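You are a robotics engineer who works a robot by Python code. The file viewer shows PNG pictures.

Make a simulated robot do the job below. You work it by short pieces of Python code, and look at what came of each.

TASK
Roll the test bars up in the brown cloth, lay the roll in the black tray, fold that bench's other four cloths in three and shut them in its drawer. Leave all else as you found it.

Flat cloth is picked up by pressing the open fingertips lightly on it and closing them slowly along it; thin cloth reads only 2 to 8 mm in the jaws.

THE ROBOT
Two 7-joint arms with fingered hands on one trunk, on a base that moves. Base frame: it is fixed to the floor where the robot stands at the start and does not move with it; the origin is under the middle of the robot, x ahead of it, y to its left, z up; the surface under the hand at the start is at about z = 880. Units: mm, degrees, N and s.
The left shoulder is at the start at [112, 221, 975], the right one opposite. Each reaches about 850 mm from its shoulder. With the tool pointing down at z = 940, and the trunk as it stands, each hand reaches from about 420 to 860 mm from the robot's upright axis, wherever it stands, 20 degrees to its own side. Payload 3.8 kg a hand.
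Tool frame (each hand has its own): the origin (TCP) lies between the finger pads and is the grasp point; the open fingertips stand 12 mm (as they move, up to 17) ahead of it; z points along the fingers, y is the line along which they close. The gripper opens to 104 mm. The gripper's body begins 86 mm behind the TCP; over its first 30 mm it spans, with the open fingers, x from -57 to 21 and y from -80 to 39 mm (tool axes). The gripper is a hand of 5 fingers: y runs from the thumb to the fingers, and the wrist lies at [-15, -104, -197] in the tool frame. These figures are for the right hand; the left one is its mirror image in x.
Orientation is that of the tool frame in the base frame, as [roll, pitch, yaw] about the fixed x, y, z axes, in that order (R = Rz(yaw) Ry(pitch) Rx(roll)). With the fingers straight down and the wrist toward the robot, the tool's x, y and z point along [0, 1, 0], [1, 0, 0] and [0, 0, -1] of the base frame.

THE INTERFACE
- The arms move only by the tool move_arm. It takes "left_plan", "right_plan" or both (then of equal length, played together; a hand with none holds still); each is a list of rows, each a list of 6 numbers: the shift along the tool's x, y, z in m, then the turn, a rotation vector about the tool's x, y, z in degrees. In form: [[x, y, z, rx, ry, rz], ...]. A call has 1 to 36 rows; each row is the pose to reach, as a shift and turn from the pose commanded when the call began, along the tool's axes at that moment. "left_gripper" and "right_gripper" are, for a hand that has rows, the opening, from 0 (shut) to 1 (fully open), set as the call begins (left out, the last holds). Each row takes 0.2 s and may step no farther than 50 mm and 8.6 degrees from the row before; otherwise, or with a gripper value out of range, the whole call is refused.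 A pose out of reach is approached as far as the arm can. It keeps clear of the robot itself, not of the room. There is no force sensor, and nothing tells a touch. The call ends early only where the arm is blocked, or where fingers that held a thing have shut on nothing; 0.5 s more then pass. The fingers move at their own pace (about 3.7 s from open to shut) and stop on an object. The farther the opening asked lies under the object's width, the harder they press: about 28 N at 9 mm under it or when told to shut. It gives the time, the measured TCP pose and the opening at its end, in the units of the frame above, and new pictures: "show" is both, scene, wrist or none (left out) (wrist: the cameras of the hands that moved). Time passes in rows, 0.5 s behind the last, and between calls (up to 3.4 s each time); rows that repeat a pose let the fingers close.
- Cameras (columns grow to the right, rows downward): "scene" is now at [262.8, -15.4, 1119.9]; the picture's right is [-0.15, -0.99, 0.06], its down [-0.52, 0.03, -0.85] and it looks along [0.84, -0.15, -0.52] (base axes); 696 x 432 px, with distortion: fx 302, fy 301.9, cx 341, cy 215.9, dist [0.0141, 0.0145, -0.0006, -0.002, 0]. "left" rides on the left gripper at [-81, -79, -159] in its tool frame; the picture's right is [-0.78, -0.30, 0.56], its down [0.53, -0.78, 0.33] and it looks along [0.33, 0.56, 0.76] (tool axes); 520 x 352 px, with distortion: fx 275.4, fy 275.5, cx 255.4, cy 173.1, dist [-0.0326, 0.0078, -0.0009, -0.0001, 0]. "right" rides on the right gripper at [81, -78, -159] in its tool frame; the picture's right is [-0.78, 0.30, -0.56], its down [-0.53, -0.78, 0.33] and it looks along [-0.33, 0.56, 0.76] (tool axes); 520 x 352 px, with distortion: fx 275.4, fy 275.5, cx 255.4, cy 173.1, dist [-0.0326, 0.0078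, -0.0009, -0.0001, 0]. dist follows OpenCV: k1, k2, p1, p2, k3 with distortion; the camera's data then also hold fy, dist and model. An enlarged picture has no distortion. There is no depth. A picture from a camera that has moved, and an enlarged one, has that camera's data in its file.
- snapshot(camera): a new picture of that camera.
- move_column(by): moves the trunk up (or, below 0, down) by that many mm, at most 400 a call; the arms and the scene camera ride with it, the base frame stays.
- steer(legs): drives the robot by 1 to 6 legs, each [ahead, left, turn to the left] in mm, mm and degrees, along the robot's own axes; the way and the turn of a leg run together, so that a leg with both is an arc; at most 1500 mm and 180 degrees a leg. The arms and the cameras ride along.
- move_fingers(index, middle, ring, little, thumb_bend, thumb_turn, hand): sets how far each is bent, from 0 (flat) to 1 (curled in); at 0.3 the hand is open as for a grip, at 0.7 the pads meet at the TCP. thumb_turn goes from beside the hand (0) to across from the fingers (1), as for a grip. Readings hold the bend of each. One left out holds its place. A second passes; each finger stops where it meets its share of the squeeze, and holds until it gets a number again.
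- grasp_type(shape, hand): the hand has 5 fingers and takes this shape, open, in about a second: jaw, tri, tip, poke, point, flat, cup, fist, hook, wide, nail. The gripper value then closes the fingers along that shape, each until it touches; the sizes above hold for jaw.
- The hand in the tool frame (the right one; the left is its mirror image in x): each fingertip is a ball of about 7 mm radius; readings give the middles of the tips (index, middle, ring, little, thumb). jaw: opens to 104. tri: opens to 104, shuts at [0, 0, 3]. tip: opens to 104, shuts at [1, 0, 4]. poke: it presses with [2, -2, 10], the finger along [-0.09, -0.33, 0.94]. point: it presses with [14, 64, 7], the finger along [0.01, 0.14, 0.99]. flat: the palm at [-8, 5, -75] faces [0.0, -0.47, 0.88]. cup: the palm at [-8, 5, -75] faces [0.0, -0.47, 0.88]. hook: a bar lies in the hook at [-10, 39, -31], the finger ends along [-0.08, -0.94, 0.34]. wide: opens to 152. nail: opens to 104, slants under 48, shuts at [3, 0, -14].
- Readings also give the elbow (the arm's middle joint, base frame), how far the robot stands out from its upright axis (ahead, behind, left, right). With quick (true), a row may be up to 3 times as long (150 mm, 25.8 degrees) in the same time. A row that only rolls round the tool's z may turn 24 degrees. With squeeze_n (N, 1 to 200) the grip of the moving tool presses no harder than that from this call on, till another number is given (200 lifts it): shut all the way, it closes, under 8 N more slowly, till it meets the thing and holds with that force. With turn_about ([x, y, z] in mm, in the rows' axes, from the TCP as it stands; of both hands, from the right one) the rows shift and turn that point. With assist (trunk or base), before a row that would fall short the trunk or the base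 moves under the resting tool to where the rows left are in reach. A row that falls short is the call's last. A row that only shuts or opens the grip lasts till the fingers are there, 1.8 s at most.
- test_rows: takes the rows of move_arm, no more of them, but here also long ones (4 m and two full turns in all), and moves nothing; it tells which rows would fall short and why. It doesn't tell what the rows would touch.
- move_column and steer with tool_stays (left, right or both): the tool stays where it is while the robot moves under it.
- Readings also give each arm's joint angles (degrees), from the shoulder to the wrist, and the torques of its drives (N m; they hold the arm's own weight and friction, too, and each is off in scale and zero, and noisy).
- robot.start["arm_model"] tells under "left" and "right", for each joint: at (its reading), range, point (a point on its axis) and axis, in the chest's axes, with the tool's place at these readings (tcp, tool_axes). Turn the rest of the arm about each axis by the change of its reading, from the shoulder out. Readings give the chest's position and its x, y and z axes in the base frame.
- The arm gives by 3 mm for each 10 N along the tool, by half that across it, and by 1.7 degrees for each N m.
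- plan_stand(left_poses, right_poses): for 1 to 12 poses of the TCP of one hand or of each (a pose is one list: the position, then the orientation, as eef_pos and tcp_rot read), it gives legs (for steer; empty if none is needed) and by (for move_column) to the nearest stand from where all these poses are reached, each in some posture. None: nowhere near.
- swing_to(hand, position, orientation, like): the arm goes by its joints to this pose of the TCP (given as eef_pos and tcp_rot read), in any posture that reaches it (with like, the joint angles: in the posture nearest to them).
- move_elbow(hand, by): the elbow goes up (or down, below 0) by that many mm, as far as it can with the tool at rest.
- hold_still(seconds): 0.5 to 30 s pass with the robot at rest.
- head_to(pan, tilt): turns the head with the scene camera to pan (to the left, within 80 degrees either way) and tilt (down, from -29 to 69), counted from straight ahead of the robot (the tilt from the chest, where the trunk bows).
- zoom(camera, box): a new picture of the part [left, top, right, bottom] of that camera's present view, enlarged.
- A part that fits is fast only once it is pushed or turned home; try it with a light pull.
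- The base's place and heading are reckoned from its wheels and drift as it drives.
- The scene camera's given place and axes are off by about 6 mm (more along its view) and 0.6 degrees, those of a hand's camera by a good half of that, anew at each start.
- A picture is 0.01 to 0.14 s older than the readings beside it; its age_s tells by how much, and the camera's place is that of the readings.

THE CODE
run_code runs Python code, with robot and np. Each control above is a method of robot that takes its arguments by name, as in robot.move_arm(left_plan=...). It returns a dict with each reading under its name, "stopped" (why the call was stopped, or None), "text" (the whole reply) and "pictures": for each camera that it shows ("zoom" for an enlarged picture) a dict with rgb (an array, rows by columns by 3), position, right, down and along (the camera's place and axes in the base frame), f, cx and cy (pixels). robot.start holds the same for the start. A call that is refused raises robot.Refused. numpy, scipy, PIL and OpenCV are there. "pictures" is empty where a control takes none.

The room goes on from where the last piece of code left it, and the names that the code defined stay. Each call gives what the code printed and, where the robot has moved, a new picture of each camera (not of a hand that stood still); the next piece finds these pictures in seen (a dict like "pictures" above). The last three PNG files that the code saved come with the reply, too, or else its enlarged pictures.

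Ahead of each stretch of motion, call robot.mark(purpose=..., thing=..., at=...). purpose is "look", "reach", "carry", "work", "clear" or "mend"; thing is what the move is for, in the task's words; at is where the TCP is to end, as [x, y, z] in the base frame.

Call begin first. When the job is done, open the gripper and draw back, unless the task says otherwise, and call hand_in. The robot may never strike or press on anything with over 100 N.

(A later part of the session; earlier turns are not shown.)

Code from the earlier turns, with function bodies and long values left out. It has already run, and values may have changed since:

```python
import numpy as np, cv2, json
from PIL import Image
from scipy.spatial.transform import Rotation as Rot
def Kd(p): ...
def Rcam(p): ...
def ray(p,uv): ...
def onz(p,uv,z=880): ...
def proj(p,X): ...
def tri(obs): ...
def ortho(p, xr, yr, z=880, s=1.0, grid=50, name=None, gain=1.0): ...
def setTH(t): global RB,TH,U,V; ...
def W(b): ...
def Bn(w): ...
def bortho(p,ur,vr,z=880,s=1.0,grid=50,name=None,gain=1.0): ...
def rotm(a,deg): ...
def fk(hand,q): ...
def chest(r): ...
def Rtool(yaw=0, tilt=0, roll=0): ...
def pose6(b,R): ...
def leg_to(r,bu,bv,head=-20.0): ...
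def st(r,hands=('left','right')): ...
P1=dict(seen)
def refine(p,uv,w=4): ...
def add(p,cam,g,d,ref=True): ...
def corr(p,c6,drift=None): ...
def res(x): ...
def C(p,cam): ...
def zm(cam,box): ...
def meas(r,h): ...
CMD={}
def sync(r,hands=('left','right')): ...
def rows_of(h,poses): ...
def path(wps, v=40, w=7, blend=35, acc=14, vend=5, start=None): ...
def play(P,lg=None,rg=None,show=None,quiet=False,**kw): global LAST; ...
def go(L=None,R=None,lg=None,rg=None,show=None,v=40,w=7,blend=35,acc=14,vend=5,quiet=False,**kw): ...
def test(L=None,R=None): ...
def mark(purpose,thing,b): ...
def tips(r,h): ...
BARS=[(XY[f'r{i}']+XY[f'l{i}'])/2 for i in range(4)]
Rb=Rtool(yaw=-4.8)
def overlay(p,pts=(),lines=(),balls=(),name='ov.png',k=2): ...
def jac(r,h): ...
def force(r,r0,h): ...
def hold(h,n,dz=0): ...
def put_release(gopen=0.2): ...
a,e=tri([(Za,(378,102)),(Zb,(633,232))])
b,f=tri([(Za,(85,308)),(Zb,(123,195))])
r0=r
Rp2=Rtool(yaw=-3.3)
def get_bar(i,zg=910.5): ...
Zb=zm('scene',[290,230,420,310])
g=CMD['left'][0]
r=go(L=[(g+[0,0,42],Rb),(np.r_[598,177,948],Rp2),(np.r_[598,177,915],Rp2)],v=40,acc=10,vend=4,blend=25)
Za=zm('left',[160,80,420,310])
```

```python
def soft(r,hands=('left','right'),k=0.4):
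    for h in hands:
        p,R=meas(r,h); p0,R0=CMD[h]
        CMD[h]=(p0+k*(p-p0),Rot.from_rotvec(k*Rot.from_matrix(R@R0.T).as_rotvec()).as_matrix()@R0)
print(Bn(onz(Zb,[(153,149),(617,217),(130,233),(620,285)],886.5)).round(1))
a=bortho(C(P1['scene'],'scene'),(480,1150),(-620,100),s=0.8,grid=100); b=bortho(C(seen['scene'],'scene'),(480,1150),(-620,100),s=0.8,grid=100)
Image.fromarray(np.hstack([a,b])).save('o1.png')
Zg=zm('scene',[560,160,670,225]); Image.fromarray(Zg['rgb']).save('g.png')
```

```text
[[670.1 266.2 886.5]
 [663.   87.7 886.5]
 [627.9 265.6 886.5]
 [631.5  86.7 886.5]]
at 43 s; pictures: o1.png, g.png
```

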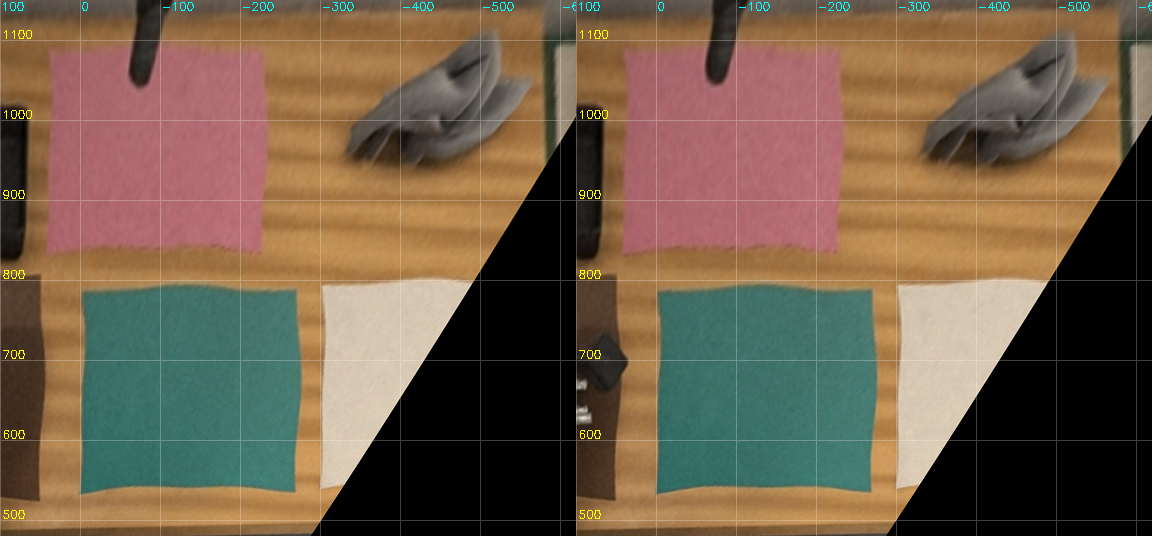

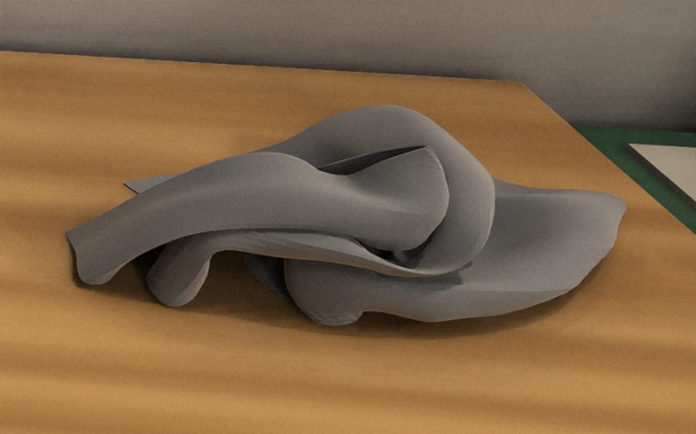

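```python
soft(r,['left'],0.7)
r=go(L=[(np.r_[600,177,897],Rp2),(np.r_[617,177,896],Rp2)],v=7,acc=5,vend=2,blend=5)
put_release(0.17)
def get_bar(i,zg=911):
    g=np.r_[BARS[i]+[2.0,-2],zg]; p,R=CMD['left']
    mark('reach',f'test bar {i+1}',g)
    r=go(L=[(np.r_[p[:2],955],R),(g+[0,0,48],Rb),(g,Rb)],lg=0.31,v=40,acc=12,vend=3,blend=25); soft(r,['left'])
    r=play({'left':[CMD['left']]},lg=0.0,squeeze_n=12)
    return r
r=get_bar(3)
Zb=zm('scene',[290,230,420,310])
mark('carry','test bar 4',[600,177,895])
g=CMD['left'][0]
r=go(L=[(g+[0,0,42],Rb),(np.r_[584,177,948],Rp2),(np.r_[584,177,915],Rp2)],v=40,acc=10,vend=4,blend=25)
Za=zm('left',[160,80,420,310])
```

```text
left t 44.3 at [616.4 176.5 897.1] err [-0.6 -0.5  1.1] rot err [ 0.1 -0.2 -0.2] open 6.2 q [97, 31, -114, 110, 44, -64, 93]
left t 49.7 at [743.9 408.1 911.5] err [ 0.7 -0.9  0.5] rot err [-0.2  0.1 -0.4] open 32.9 q [99, 50, -116, 85, 70, -37, 43]
left t 51.6 at [744.1 408.2 910.3] err [ 0.6 -0.5 -0.9] rot err [-0.1  0.1 -0.3] open 6.8 q [99, 50, -116, 85, 70, -37, 43]
left t 55.5 at [583.7 177.8 913.6] err [-0.3  0.8 -1.4] rot err [ 0.1  0.2 -0.1] open 6.5 q [99, 33, -114, 118, 44, -68, 96]
at 55 s; pictures: scene, left, 077_zoom.png, 079_zoom.png
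```

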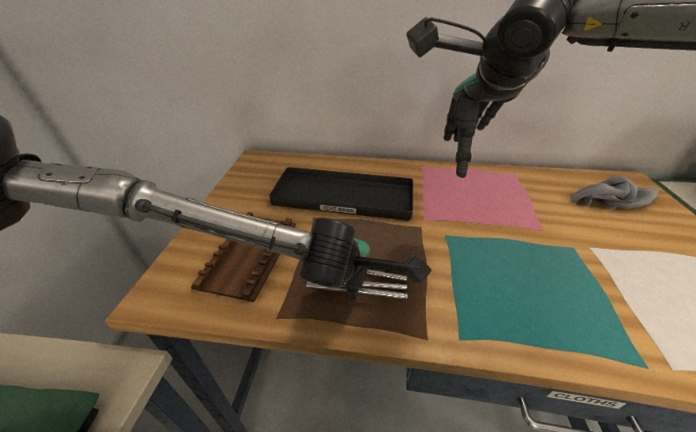

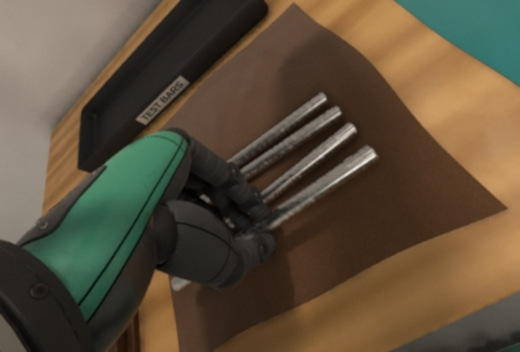

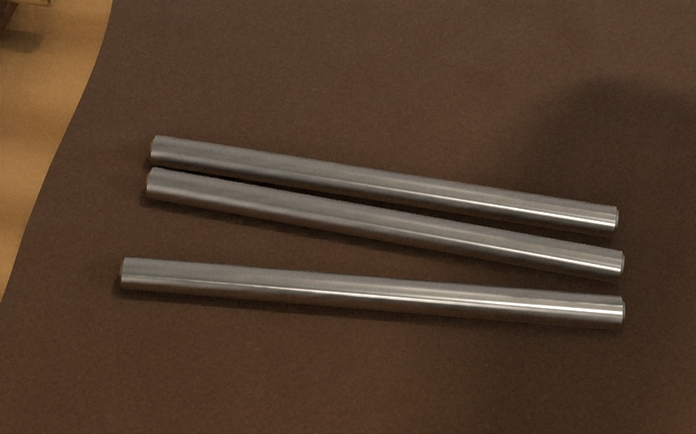

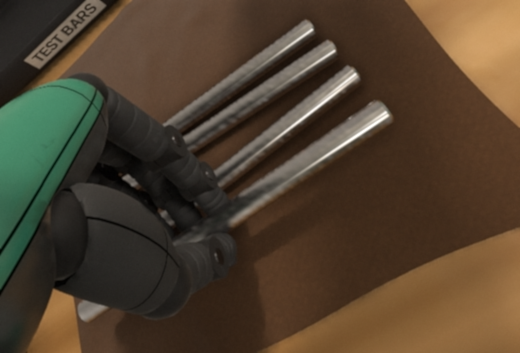

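```python
r=go(L=[(np.r_[585,177,898],Rp2),(np.r_[603,177,897],Rp2)],v=7,acc=5,vend=2,blend=5)
p,R=CMD['left']; mark('clear','test bar 4',p+[0,0,20])
play({'left':[(np.r_[p[:2],zz],R) for zz in (896.5,896.5,897.5,900,906,914)]},lg=0.17,quiet=True)
mark('work','test bars',[635,177,899])
Rg=Rtool(yaw=0.6)
P=path({'left':[(np.r_[634,177,918],Rg)]},v=4,acc=3,vend=2)
r=play(P,lg=0.92)
Za=zm('left',[160,40,440,340]); print(r['left_fingertips'])
```

```text
left t 57.0 at [602.6 177.  897.2] err [-0.4 -0.   0.2] rot err [ 0.1  0.1 -0.1] open 6.2 q [96, 32, -114, 112, 43, -65, 94]
left t 61.6 at [634.  177.3 916.9] err [-0.   0.3 -1.1] rot err [ 0.1 -0.1 -0.1] open 94.9 q [98, 30, -112, 107, 47, -66, 92]
[[-6.2, 54.9, 4.1], [12.2, 54.9, 3.8], [27.7, 54.5, 0.1], [42.8, 53.5, -17.3], [0.6, -55.9, 3.0]]
at 62 s; pictures: scene, left, 084_zoom.png
```

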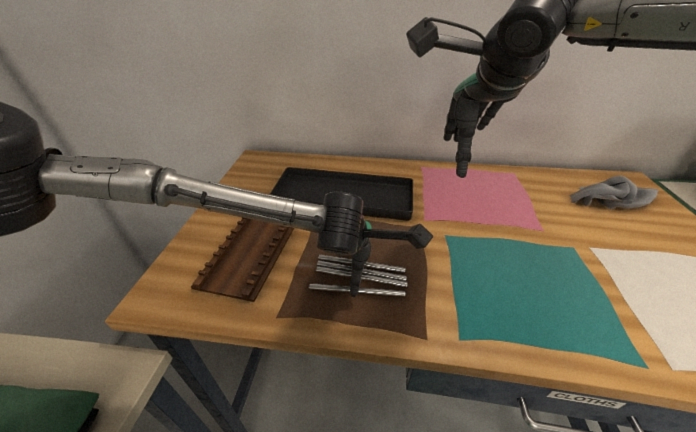

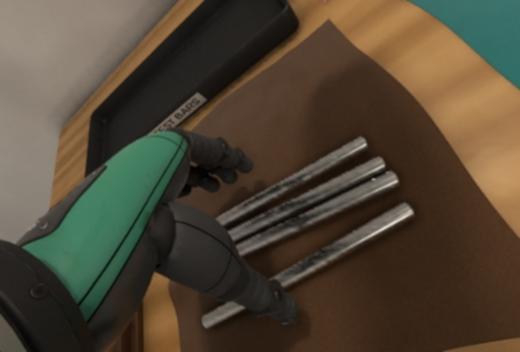

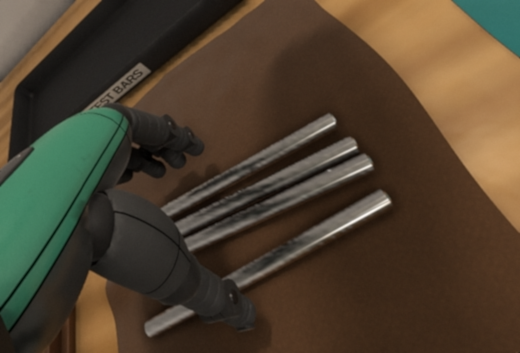

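```python
print(Bn(onz(Za,[(333,120),(353,144),(369,160),(386,198),(150,330)],886.5)).round(1))
r=go(L=[(np.r_[634,177,898.5],Rg)],v=8,acc=5,vend=2)
r=play({'left':hold('left',9)},lg=0.43,squeeze_n=3)
Za=zm('left',[160,40,440,340]); print(r['left_fingertips'])
```

```text
[[663.   88.6 886.5]
 [641.9  87.  886.5]
 [628.4  84.9 886.5]
 [605.3  89.  886.5]
 [594.8 267.5 886.5]]
left t 62.7 at [633.8 176.9 896.9] err [-0.2 -0.1 -1.6] rot err [ 0.2  0.  -0.2] open 94.9 q [96, 29, -113, 106, 45, -65, 93]
left t 66.7 at [634.1 176.8 897.4] err [ 0.1 -0.2 -1.1] rot err [ 0.1 -0.1 -0.2] open 45.0 q [96, 29, -113, 106, 45, -65, 93]
[[-5.6, 29.9, 4.2], [11.5, 28.9, 4.1], [28.1, 29.7, -0.5], [42.1, 32.5, -12.0], [-0.4, -30.9, 3.1]]
at 67 s; pictures: scene, left, 088_zoom.png
```

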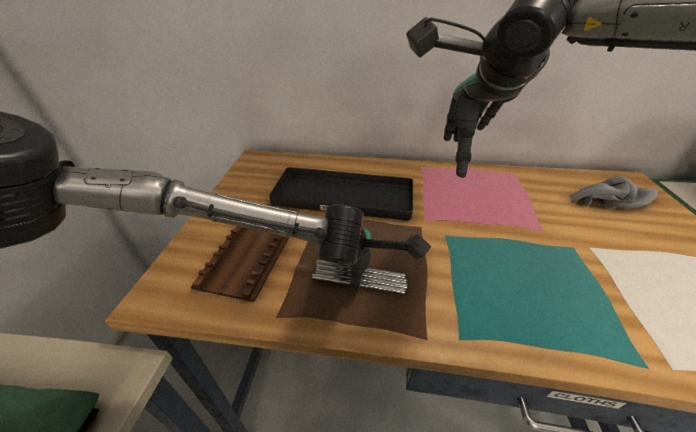

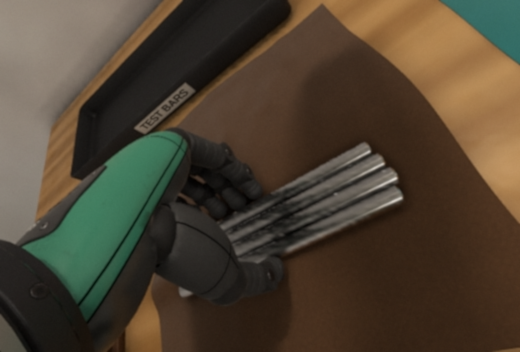

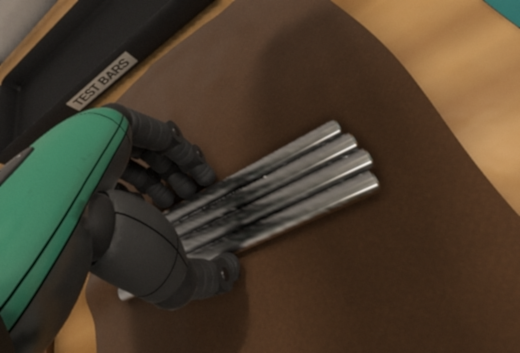

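```python
Zb=zm('scene',[290,230,420,310])
print(Bn(onz(Za,[(337,126),(353,140),(369,158),(376,180),(122,296)],886.5)).round(1))
bortho(zm('scene',[260,195,480,345]),(500,850),(0,350),z=886,s=2.2,name='o1.png');
```

```text
[[647.5  88.8 886.5]
 [635.2  86.2 886.5]
 [622.   84.9 886.5]
 [610.2  88.2 886.5]
 [619.4 269.6 886.5]]
at 67 s; pictures: o1.png
```

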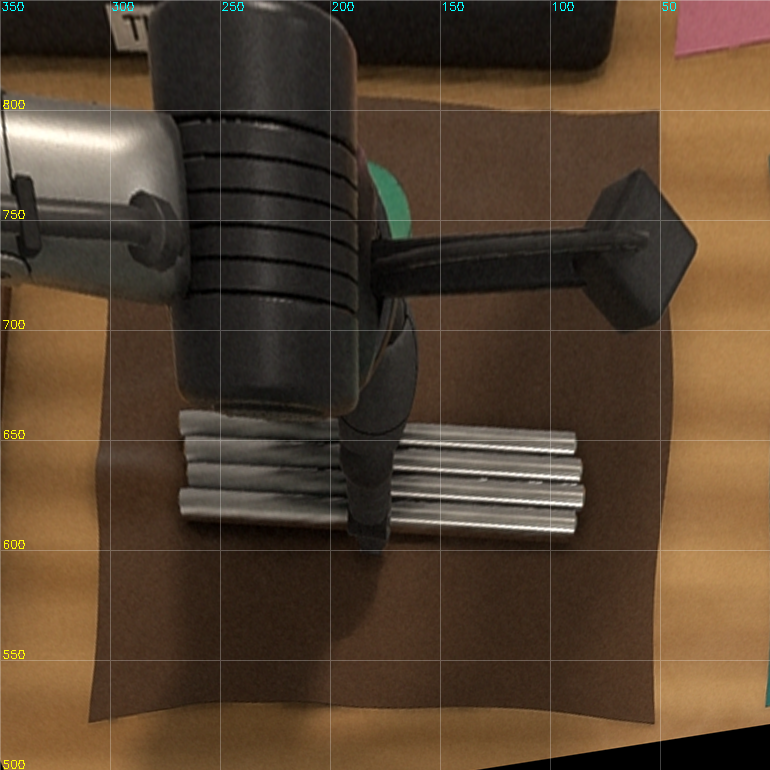

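```python
soft(r,['left'],0.6)
r=go(L=[(CMD['left'][0]+[0,0,0.7],Rtool(yaw=4.0))],w=1.5,v=10,acc=5,vend=3)
RL=Rtool(yaw=-8); RR=Rtool(yaw=8)
test(L=[([553,288,897],RL),([660,288,915],Rtool(yaw=-8,tilt=-45)),([780,288,897],RL),([600,288,915],Rtool(yaw=-8,tilt=45))],R=[([555,72,897],RR),([660,72,915],Rtool(yaw=8,tilt=-45)),([780,72,897],RR),([600,72,915],Rtool(yaw=8,tilt=45))])
p,R=CMD['left']; mark('clear','test bars',p+[0,0,30])
play({'left':[(p+[0,0,dz],R) for dz in (0,1,4,12,24)]},lg=0.54,quiet=True)
mark('reach','brown cloth',[553,288,897])
r=go(L=[(np.r_[600,250,945],RL),(np.r_[553,288,940],RL),(np.r_[553,288,908],RL)],R=[(np.r_[600,40,1010],RR),(np.r_[555,72,950],RR),(np.r_[555,72,908],RR)],lg=0.44,rg=0.44,v=32,vend=4,squeeze_n=28)
soft(r,k=0.6)
Za=zm('left',[130,130,390,330]); overlay(Za,balls=tips(r,'left'),name='ov.png',k=1)
Zc=zm('right',[130,130,390,330]); overlay(Zc,balls=tips(r,'right'),name='ov2.png',k=1)
```

```text
left t 67.7 at [634.3 177.  898.3] err [ 0.3  0.1 -0.2] rot err [ 0.  -0.2 -0.1] open 45.0 q [96, 28, -113, 105, 46, -67, 97]
right hand would fall short: row 4 (row 4: joint 5 at its end (1 is at the shoulder); short by 98.0 mm and 25.0 degrees; another posture of the arm reaches the last pose; with assist the robot looks for a place from which the rows are in reach)
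left fingertips at the last pose, as now bent (base frame): [[681.0, 49.0, 933.0], [688.0, 64.0, 932.0], [694.0, 80.0, 936.0], [695.0, 96.0, 946.0], [645.0, 75.0, 891.0]]
right fingertips at the last pose, as now bent (base frame): [[632.0, -141.0, 954.0], [630.0, -158.0, 954.0], [623.0, -174.0, 957.0], [606.0, -185.0, 969.0], [549.0, -129.0, 872.0]]
left t 72.2 at [552.8 288.3 907.3] err [-0.2  0.3 -0.7] rot err [-0.2  0.1  0.1] open 45.3 q [101, 59, -121, 130, 37, -58, 83]
right t 72.2 at [554.7  71.6 907.8] err [-0.3 -0.4 -0.2] rot err [ 0.  -0.1  0.1] open 46.5 q [100, 42, -118, 126, -142, 65, -85]
at 72 s; pictures: scene, right, left, ov.png, ov2.png
```

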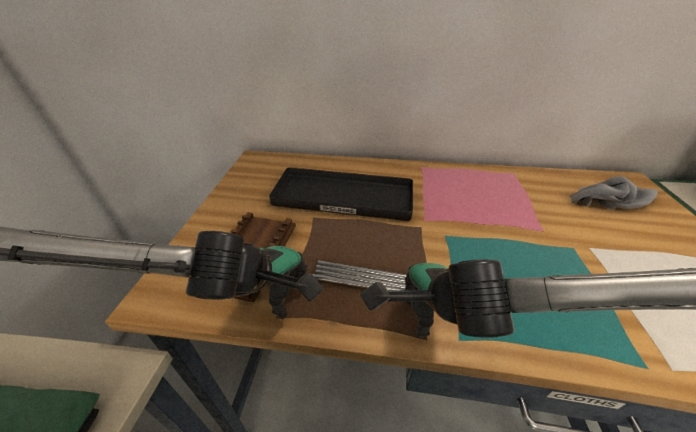

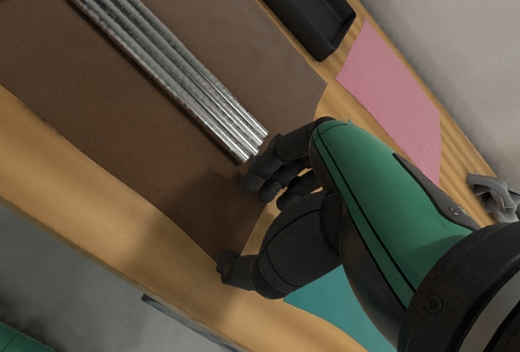

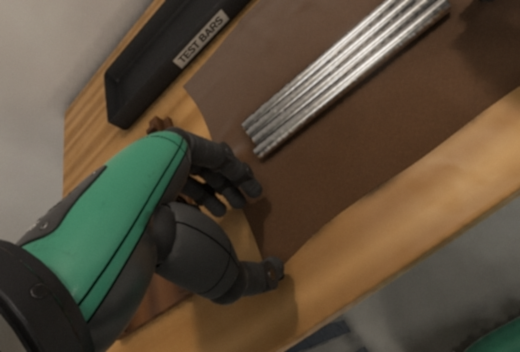

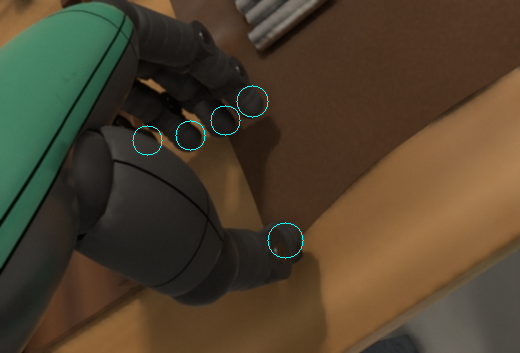

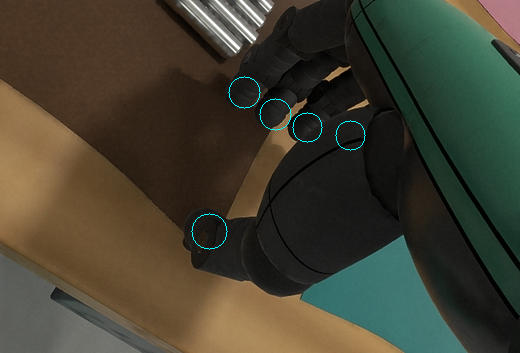

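```python
def tipmap(r,h,p=None,half=70,s=4,z=880.4):
    c=meas(r,h)[0]; p=p or C(robot.snapshot(camera=h)['pictures'][h],h)
    ur=(c[0]-half,c[0]+half); vr=(c[1]-half,c[1]+half)
    im=bortho(p,ur,vr,z=z,s=s,grid=20,gain=1.5)
    for t in tips(r,h): cv2.circle(im,(int((vr[1]-t[1])*s),int((ur[1]-t[0])*s)),int(7*s),(0,255,255),1)
    return im
Image.fromarray(np.hstack([tipmap(r,'left'),tipmap(r,'right')])).save('o1.png')
```

```text
at 72 s; pictures: o1.png
```

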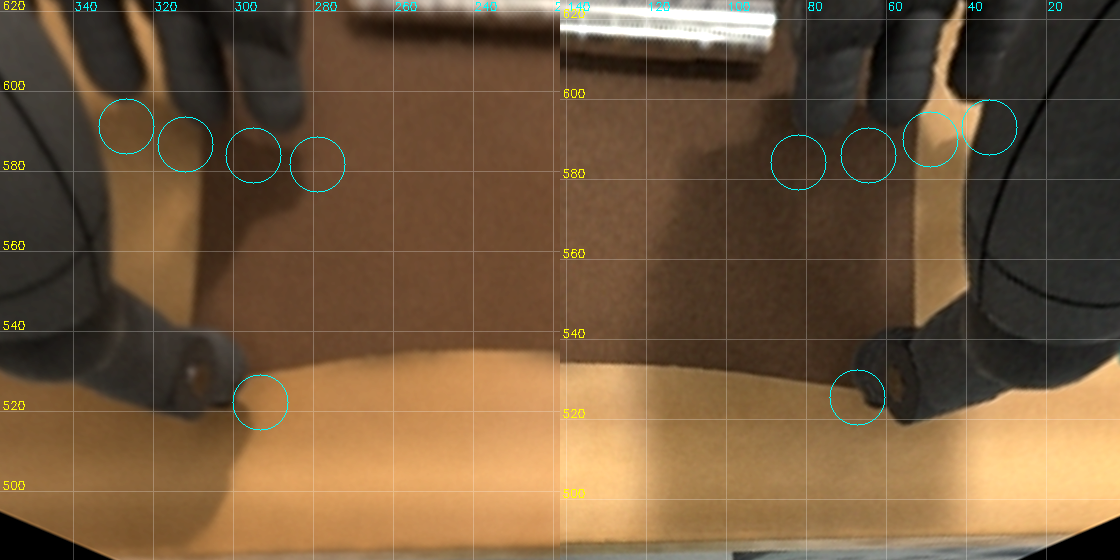

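```python
r0=r
r=go(L=[(np.r_[560,288,896.5],RL)],R=[(np.r_[558.5,72,896.5],RR)],v=6,acc=4,vend=1.5)
for h in('left','right'): print(force(r,r0,h),r[h+'_fingertips'])
```

```text
left t 73.3 at [560.  288.1 896.7] err [0.  0.1 0.2] rot err [-0.2  0.1  0.1] open 45.3 q [100, 58, -121, 128, 36, -56, 83]
right t 73.3 at [558.8  72.4 897.2] err [0.3 0.4 0.7] rot err [ 0.  -0.1  0.1] open 46.5 q [99, 41, -119, 124, -143, 64, -85]
[-0.  -0.3 -0.6] [[-5.2, 30.0, 4.5], [10.9, 29.8, 4.7], [28.1, 30.2, -0.2], [43.2, 32.8, -12.2], [0.6, -31.1, 2.8]]
[-1.3 -0.6  2. ] [[6.2, 30.6, 3.7], [-11.5, 29.8, 3.8], [-27.4, 31.5, 0.2], [-42.5, 32.6, -12.1], [-0.1, -29.7, 3.3]]
at 73 s; pictures: scene, right, left
```

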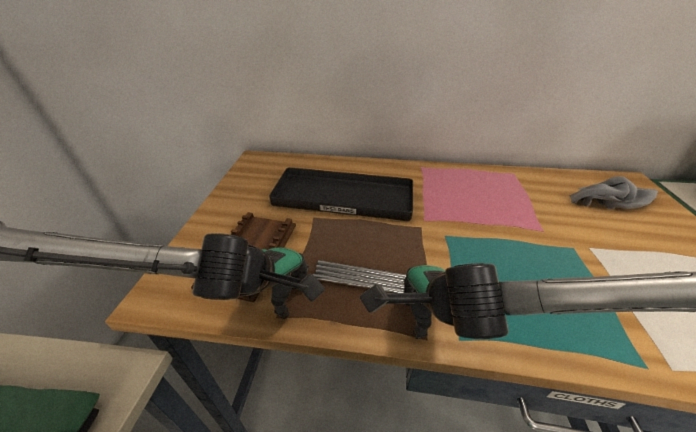

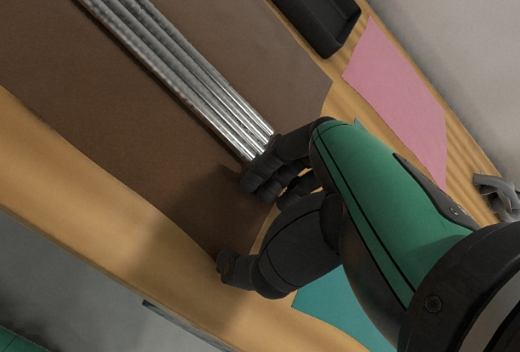

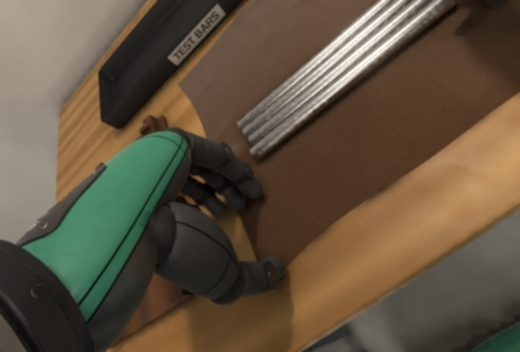

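```python
r=go(L=[(np.r_[560,288,893.5],RL)],R=[(np.r_[558.5,72,895],RR)],v=6,acc=4,vend=1.5)
for h in('left','right'): print(force(r,r0,h),r[h+'_fingertips'],np.round(np.array(r[h+'_joint torques'])-r0[h+'_joint torques'],2))
Za=zm('left',[170,150,340,320]);Zc=zm('right',[170,150,340,320])
```

```text
left t 73.9 at [560.4 288.  893.6] err [0.4 0.  0.1] rot err [-0.2  0.1  0.1] open 45.3 q [99, 58, -121, 128, 35, -56, 83]
right t 73.9 at [559.1  72.6 895.6] err [0.6 0.6 0.6] rot err [ 0.  -0.1  0.1] open 46.5 q [99, 41, -119, 124, -143, 64, -85]
[ 0.  -0.3 -0.4] [[-5.2, 30.0, 4.5], [10.9, 29.8, 4.7], [28.1, 30.2, -0.2], [43.2, 32.8, -12.2], [0.6, -31.1, 2.8]] [ 0.37  0.43 -0.3   0.02 -0.05 -0.02  0.  ]
[ 1.1  0.7 -2. ] [[6.2, 30.6, 3.7], [-11.5, 29.8, 3.8], [-27.4, 31.5, 0.2], [-42.5, 32.6, -12.1], [-0.1, -29.7, 3.3]] [ 0.    0.    0.39  0.46 -0.01  0.09 -0.03]
at 74 s; pictures: scene, left, 104_zoom.png, 105_zoom.png
```

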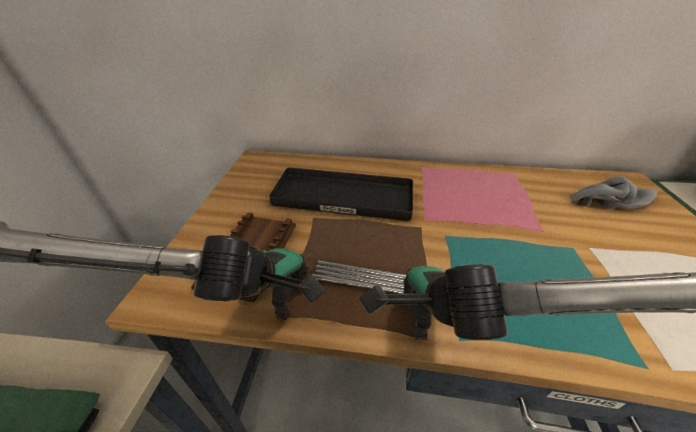

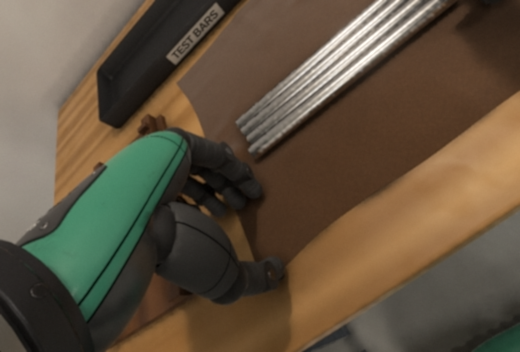

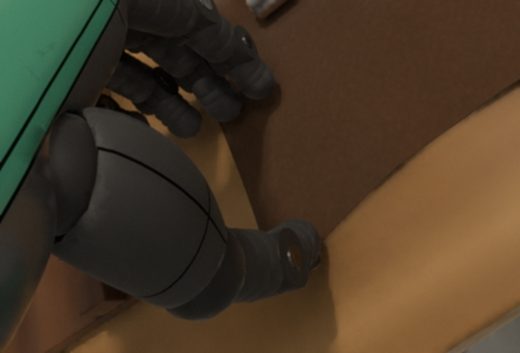

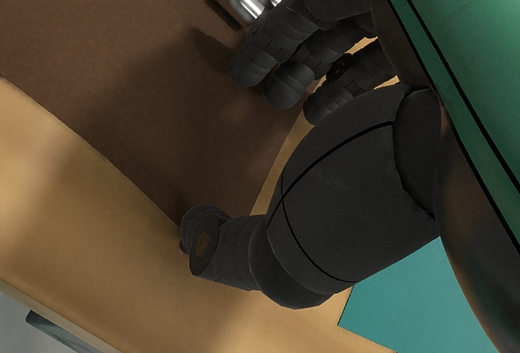

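```python
soft(r,k=0.7)
r=go(L=[(np.r_[560,288,890.5],RL)],R=[(np.r_[559,72.5,890.5],RR)],v=6,acc=4,vend=1.5)
for h in('left','right'): print(force(r,r0,h),r[h+'_fingertips'],np.round(np.array(r[h+'_joint torques'])-r0[h+'_joint torques'],2))
Za=zm('left',[170,150,340,320]);Zc=zm('right',[170,150,340,320])
```

```text
left t 74.6 at [560.  287.6 892.7] err [ 0.  -0.4  2.2] rot err [ 0.2 -0.1  0.1] open 46.5 q [99, 57, -121, 128, 35, -57, 84]
right t 74.6 at [559.   72.9 893.3] err [-0.   0.4  2.8] rot err [ 0.  -0.3  0.1] open 46.8 q [98, 41, -119, 124, -144, 64, -85]
[1.  0.1 4. ] [[-5.2, 30.0, 4.5], [11.4, 29.4, 2.1], [28.1, 30.2, -0.2], [43.2, 32.8, -12.2], [0.6, -31.1, 2.8]] [-2.12  1.12 -2.05  0.31  0.44  0.03 -0.04]
[ 1.9 -0.2  5.6] [[6.2, 30.6, 3.7], [-11.5, 29.8, 3.8], [-27.4, 31.5, 0.2], [-42.5, 32.6, -12.1], [0.3, -30.9, 2.8]] [-3.05 -0.84 -2.78  0.91  0.74 -0.1  -0.06]
at 75 s; pictures: scene, 108_zoom.png, 109_zoom.png
```

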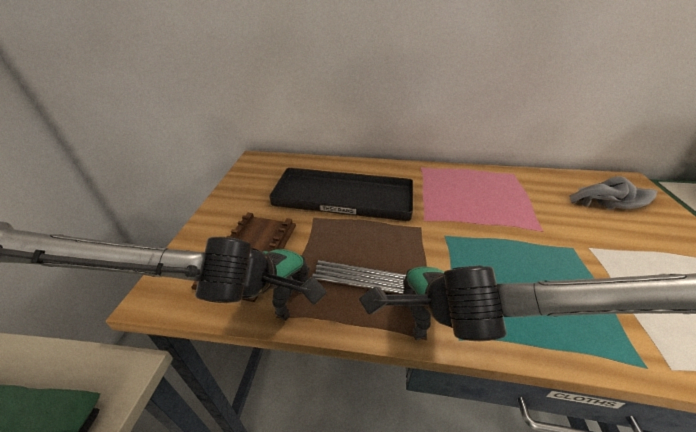

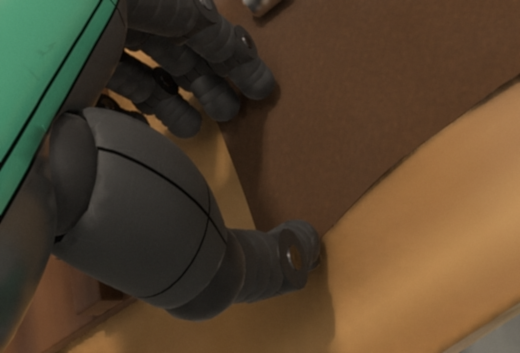

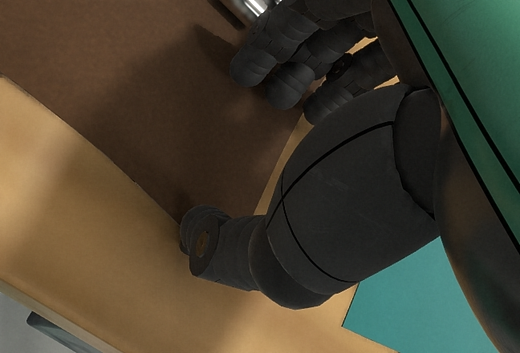

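```python
mark('work','brown cloth',[579,285,892])
def slide(h,d,dz,n,extra=2):
    p,R=CMD[h]; y=R[:,1]*[1,1,0]; y/=np.linalg.norm(y)
    return [(p+y*d*min(1,(i+1)/n)+[0,0,dz*min(1,(i+1)/n)],R) for i in range(n+extra)]
r=play({'left':slide('left',19,1.5,8),'right':slide('right',19,2,8)},lg=0,rg=0)
for h in('left','right'): print(force(r,r0,h),r[h+'_fingertips'])
Za=zm('left',[170,130,400,320]);Zc=zm('right',[120,130,350,320])
```

```text
left t 77.1 at [578.1 285.  893.5] err [-0.7 -0.4  1.5] rot err [ 0.2 -0.1  0.1] open 0.0 q [99, 55, -120, 124, 37, -55, 82]
right t 77.1 at [578.4  75.3 894.9] err [0.6 0.1 2.4] rot err [ 0.  -0.   0.1] open 0.0 q [98, 39, -118, 120, -141, 62, -87]
[ 2.1 -1.6  0.6] [[-6.8, 0.7, 3.5], [11.3, 2.1, 3.6], [28.9, 0.2, 0.7], [43.0, 1.4, -11.9], [0.3, -9.9, 4.6]]
[3.2 1.4 4.3] [[5.5, 5.6, 4.9], [-10.8, 2.3, 5.5], [-26.3, 0.1, 1.6], [-42.5, 2.5, -12.4], [0.6, -9.0, 4.6]]
at 77 s; pictures: scene, right, left, 112_zoom.png, 113_zoom.png
```

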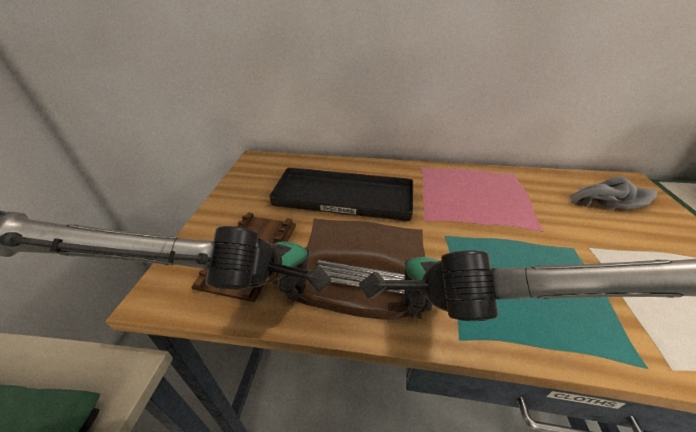

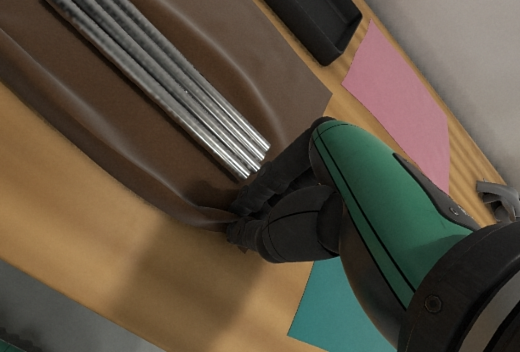

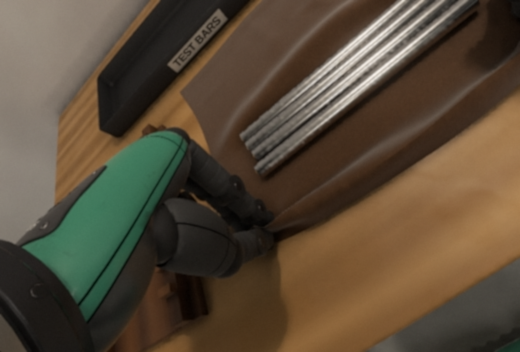

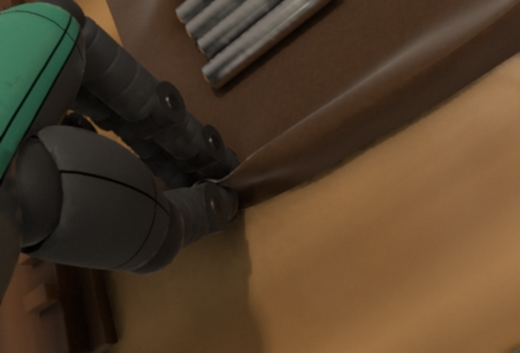

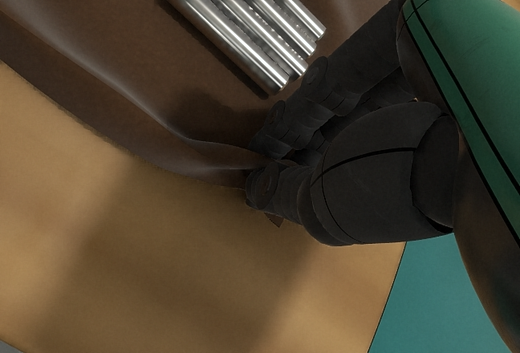

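```python
Zb=zm('scene',[260,195,480,345]); Zl=zm('left',[150,0,520,260]); Zr=zm('right',[0,0,370,260])
```

```text
at 79 s; pictures: 115_zoom.png, 116_zoom.png, 117_zoom.png
```

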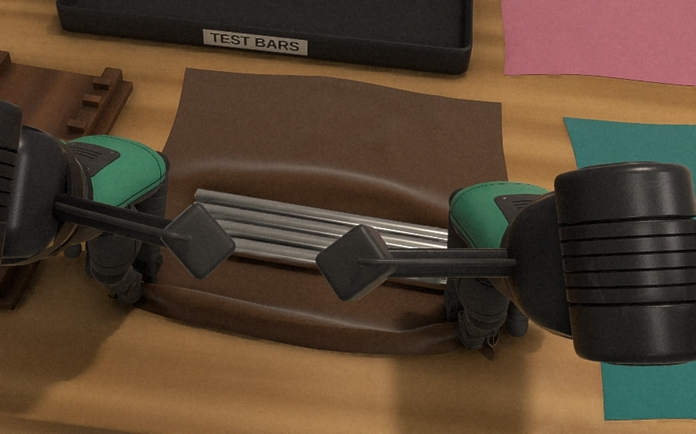

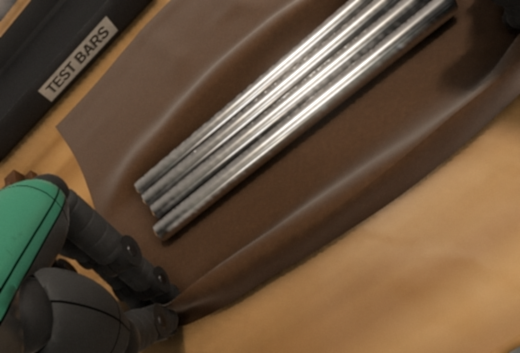

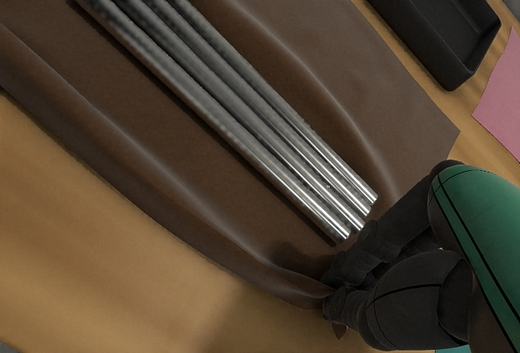

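```python
print(Bn(onz(Zl,[(140,188),(161,234)],886.5)).round(1),Bn(onz(Zr,[(374,197),(343,235)],886.5)).round(1))
def RLt(t,y=-8): return Rtool(yaw=y,tilt=t)
def RRt(t,y=8): return Rtool(yaw=y,tilt=t)
mark('work','brown cloth',[648,287,915])
r=go(L=[([585,287,922],RLt(-8)),([618,288,932],RLt(-22)),([648,288,917],RLt(-35))],R=[([585,73,922],RRt(-8)),([618,72,932],RRt(-22)),([648,72,917],RRt(-35))],v=12,w=4,acc=5,vend=3,blend=20)
Zb=zm('scene',[260,195,480,345]); Zl=zm('left',[150,50,520,330]); Zr=zm('right',[0,50,370,330])
```

```text
[[658.4 264.3 886.5]
 [617.7 267.6 886.5]] [[652.1  88.2 886.5]
 [612.4  92.7 886.5]]
left t 82.0 at [647.  286.6 917.2] err [-1.  -1.4  0.2] rot err [-0.  -0.2 -0. ] open 0.0 q [100, 31, -113, 76, 98, -70, 35]
right t 82.0 at [647.2  72.9 916.4] err [-0.8  0.9 -0.6] rot err [0.3 0.2 0.1] open 0.0 q [96, 21, -108, 72, -84, 73, -138]
at 82 s; pictures: scene, right, left, 119_zoom.png, 120_zoom.png, 121_zoom.png
```

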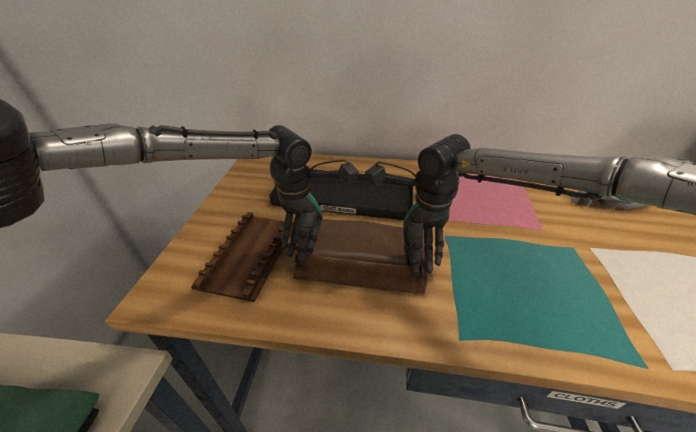

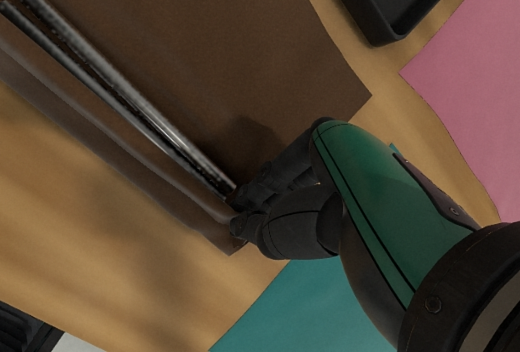

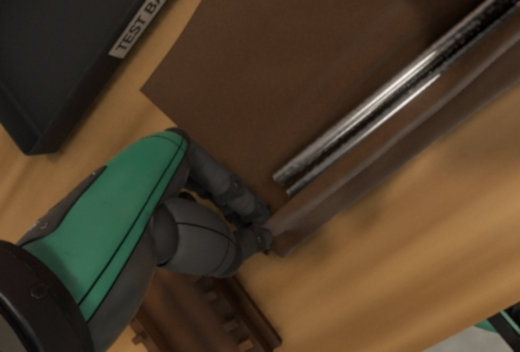

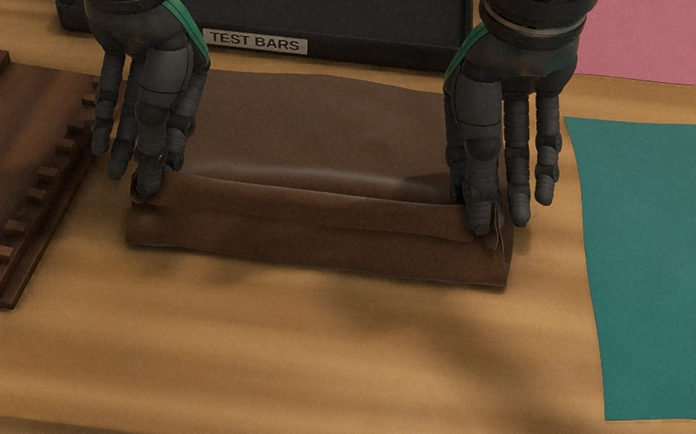

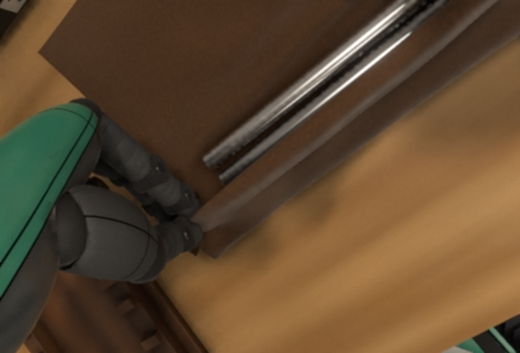

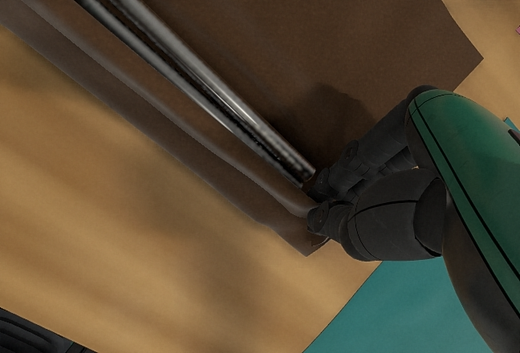

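```python
r=go(L=[([678,288,913],RLt(-35))],R=[([678,72,913],RRt(-35))],v=7,w=4,acc=4,vend=2)
Zb=zm('scene',[260,195,480,345]); Zl=zm('left',[150,50,520,330]); Zr=zm('right',[0,50,370,330])
```

```text
left t 87.2 at [677.8 286.7 913.3] err [-0.2 -1.3  0.3] rot err [-0.  -0.3 -0. ] open 0.0 q [97, 26, -111, 65, 100, -71, 29]
right t 87.2 at [677.8  72.8 913.2] err [-0.2  0.8  0.2] rot err [0.3 0.2 0.1] open 0.0 q [94, 16, -106, 60, -83, 74, -145]
at 87 s; pictures: scene, right, left, 124_zoom.png, 125_zoom.png, 126_zoom.png
```

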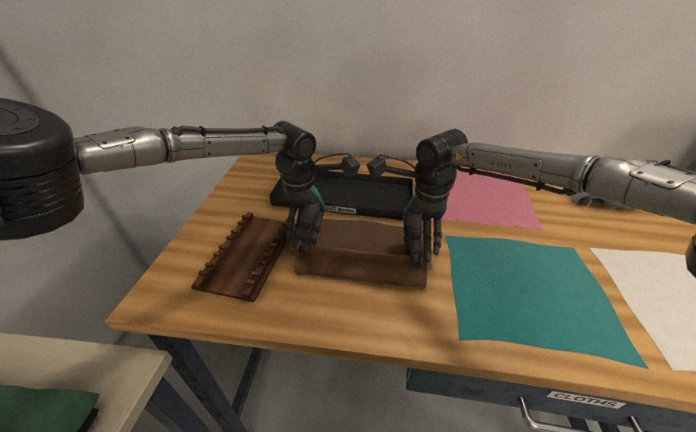

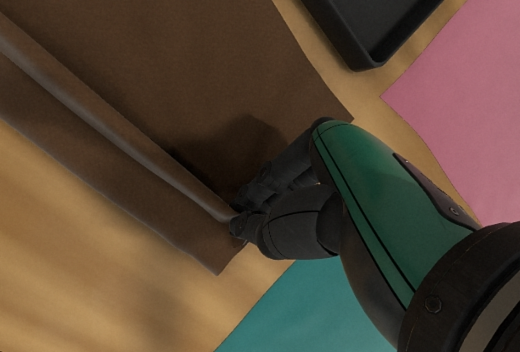

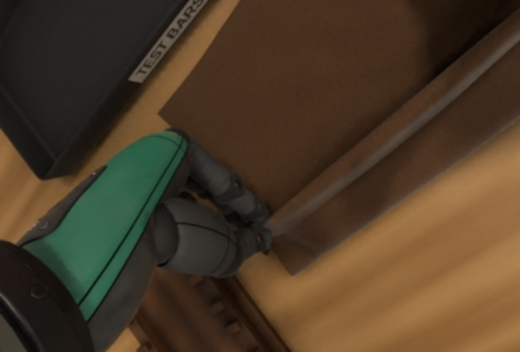

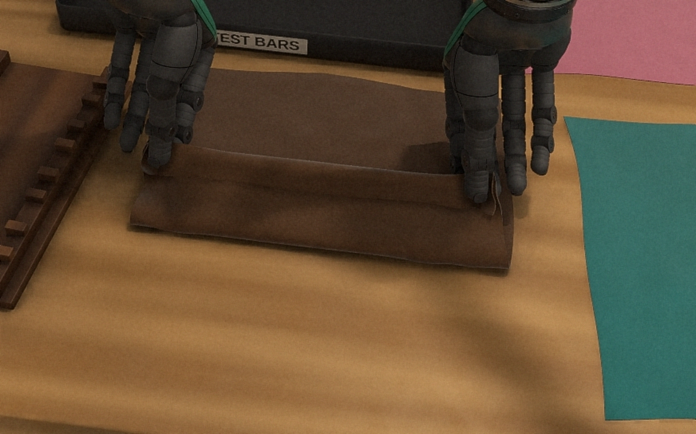

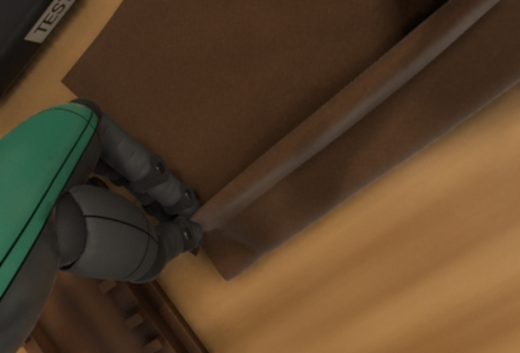

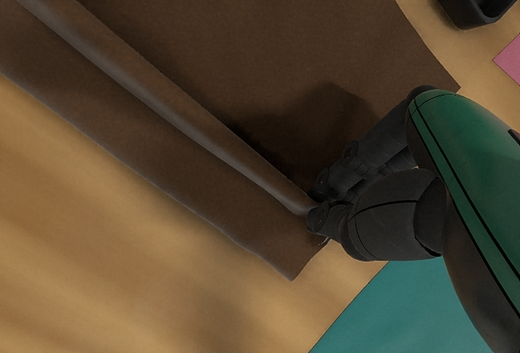

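```python
mark('clear','brown cloth',[720,288,925])
r=go(L=[([690,288,912],RLt(-28)),([722,288,912],RLt(-10)),([740,288,932],RLt(-4))],R=[([690,72,912],RRt(-28)),([722,72,912],RRt(-10)),([740,72,932],RRt(-4))],lg=0.33,rg=0.33,v=9,w=4,acc=2.5,vend=3,blend=12)
Zb=zm('scene',[260,195,480,345]); Zl=zm('left',[150,50,520,352]); Zr=zm('right',[0,50,370,352])
```

```text
left t 90.2 at [740.1 287.9 932.3] err [ 0.1 -0.1  0.3] rot err [ 0.4 -0.4 -0.1] open 34.1 q [102, 36, -116, 85, 71, -46, 52]
right t 90.2 at [740.3  72.  931.3] err [ 0.3 -0.  -0.7] rot err [0.1 0.1 0. ] open 34.7 q [100, 26, -114, 81, -110, 50, -120]
at 90 s; pictures: scene, right, left, 129_zoom.png, 130_zoom.png, 131_zoom.png
```

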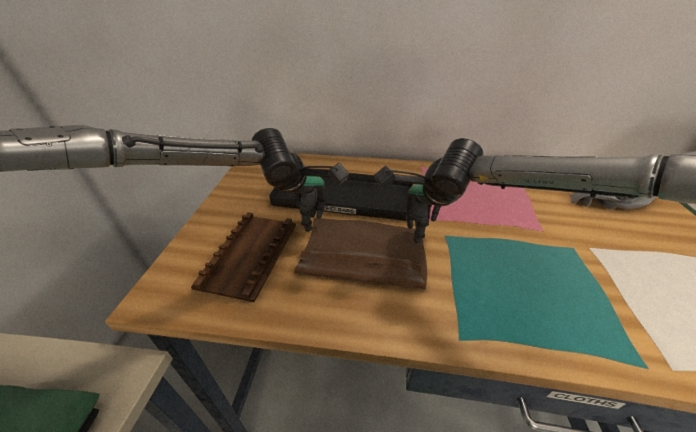

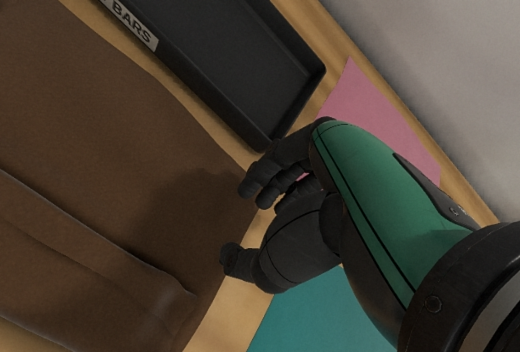

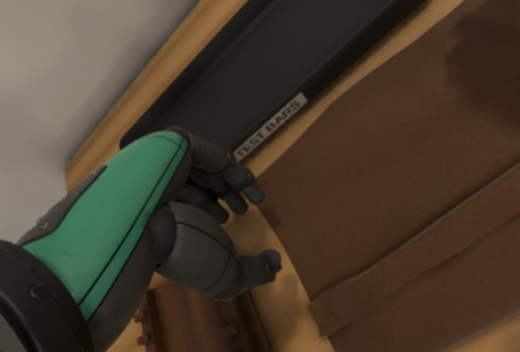

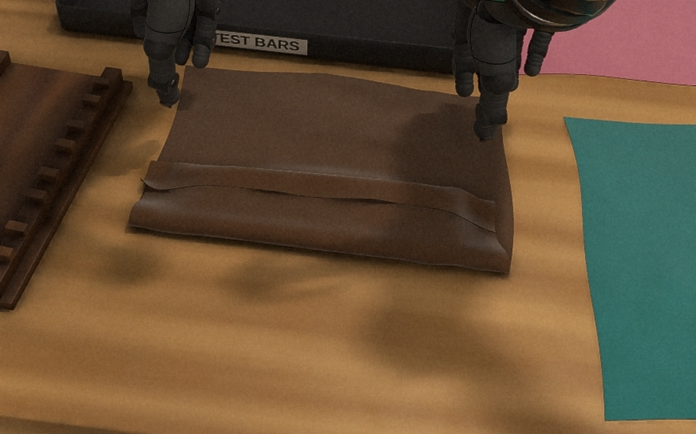

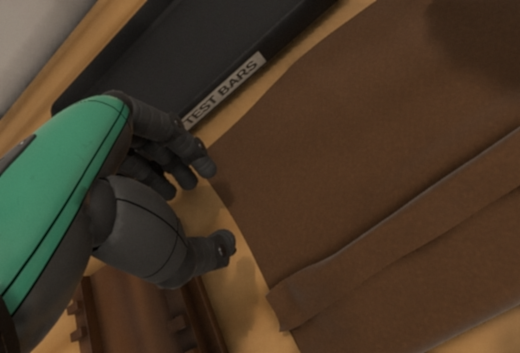

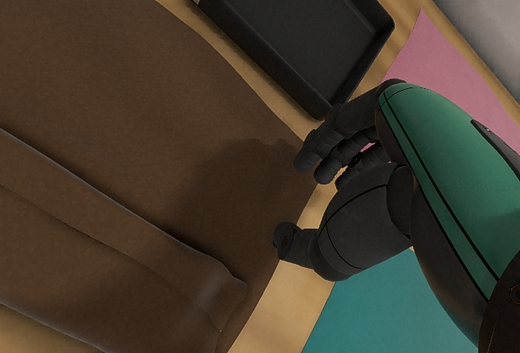

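```python
bortho(Zb,(580,850),(20,350),z=886,s=2.6,name='o1.png',grid=20,gain=1.6)
a=bortho(C(seen['left'],'left'),(600,850),(160,340),z=886,s=3,grid=20,gain=1.6); b=bortho(C(seen['right'],'right'),(600,850),(20,200),z=886,s=3,grid=20,gain=1.8)
Image.fromarray(np.hstack([a,b])).save('o2.png')
z_=zm('scene',[285,235,365,290]); z2_=zm('scene',[360,240,440,295])
Image.fromarray(np.clip(np.vstack([z_['rgb'],z2_['rgb']])*1.7,0,255).astype(np.uint8)).save('o3.png')
```

```text
at 90 s; pictures: o1.png, o2.png, o3.png
```

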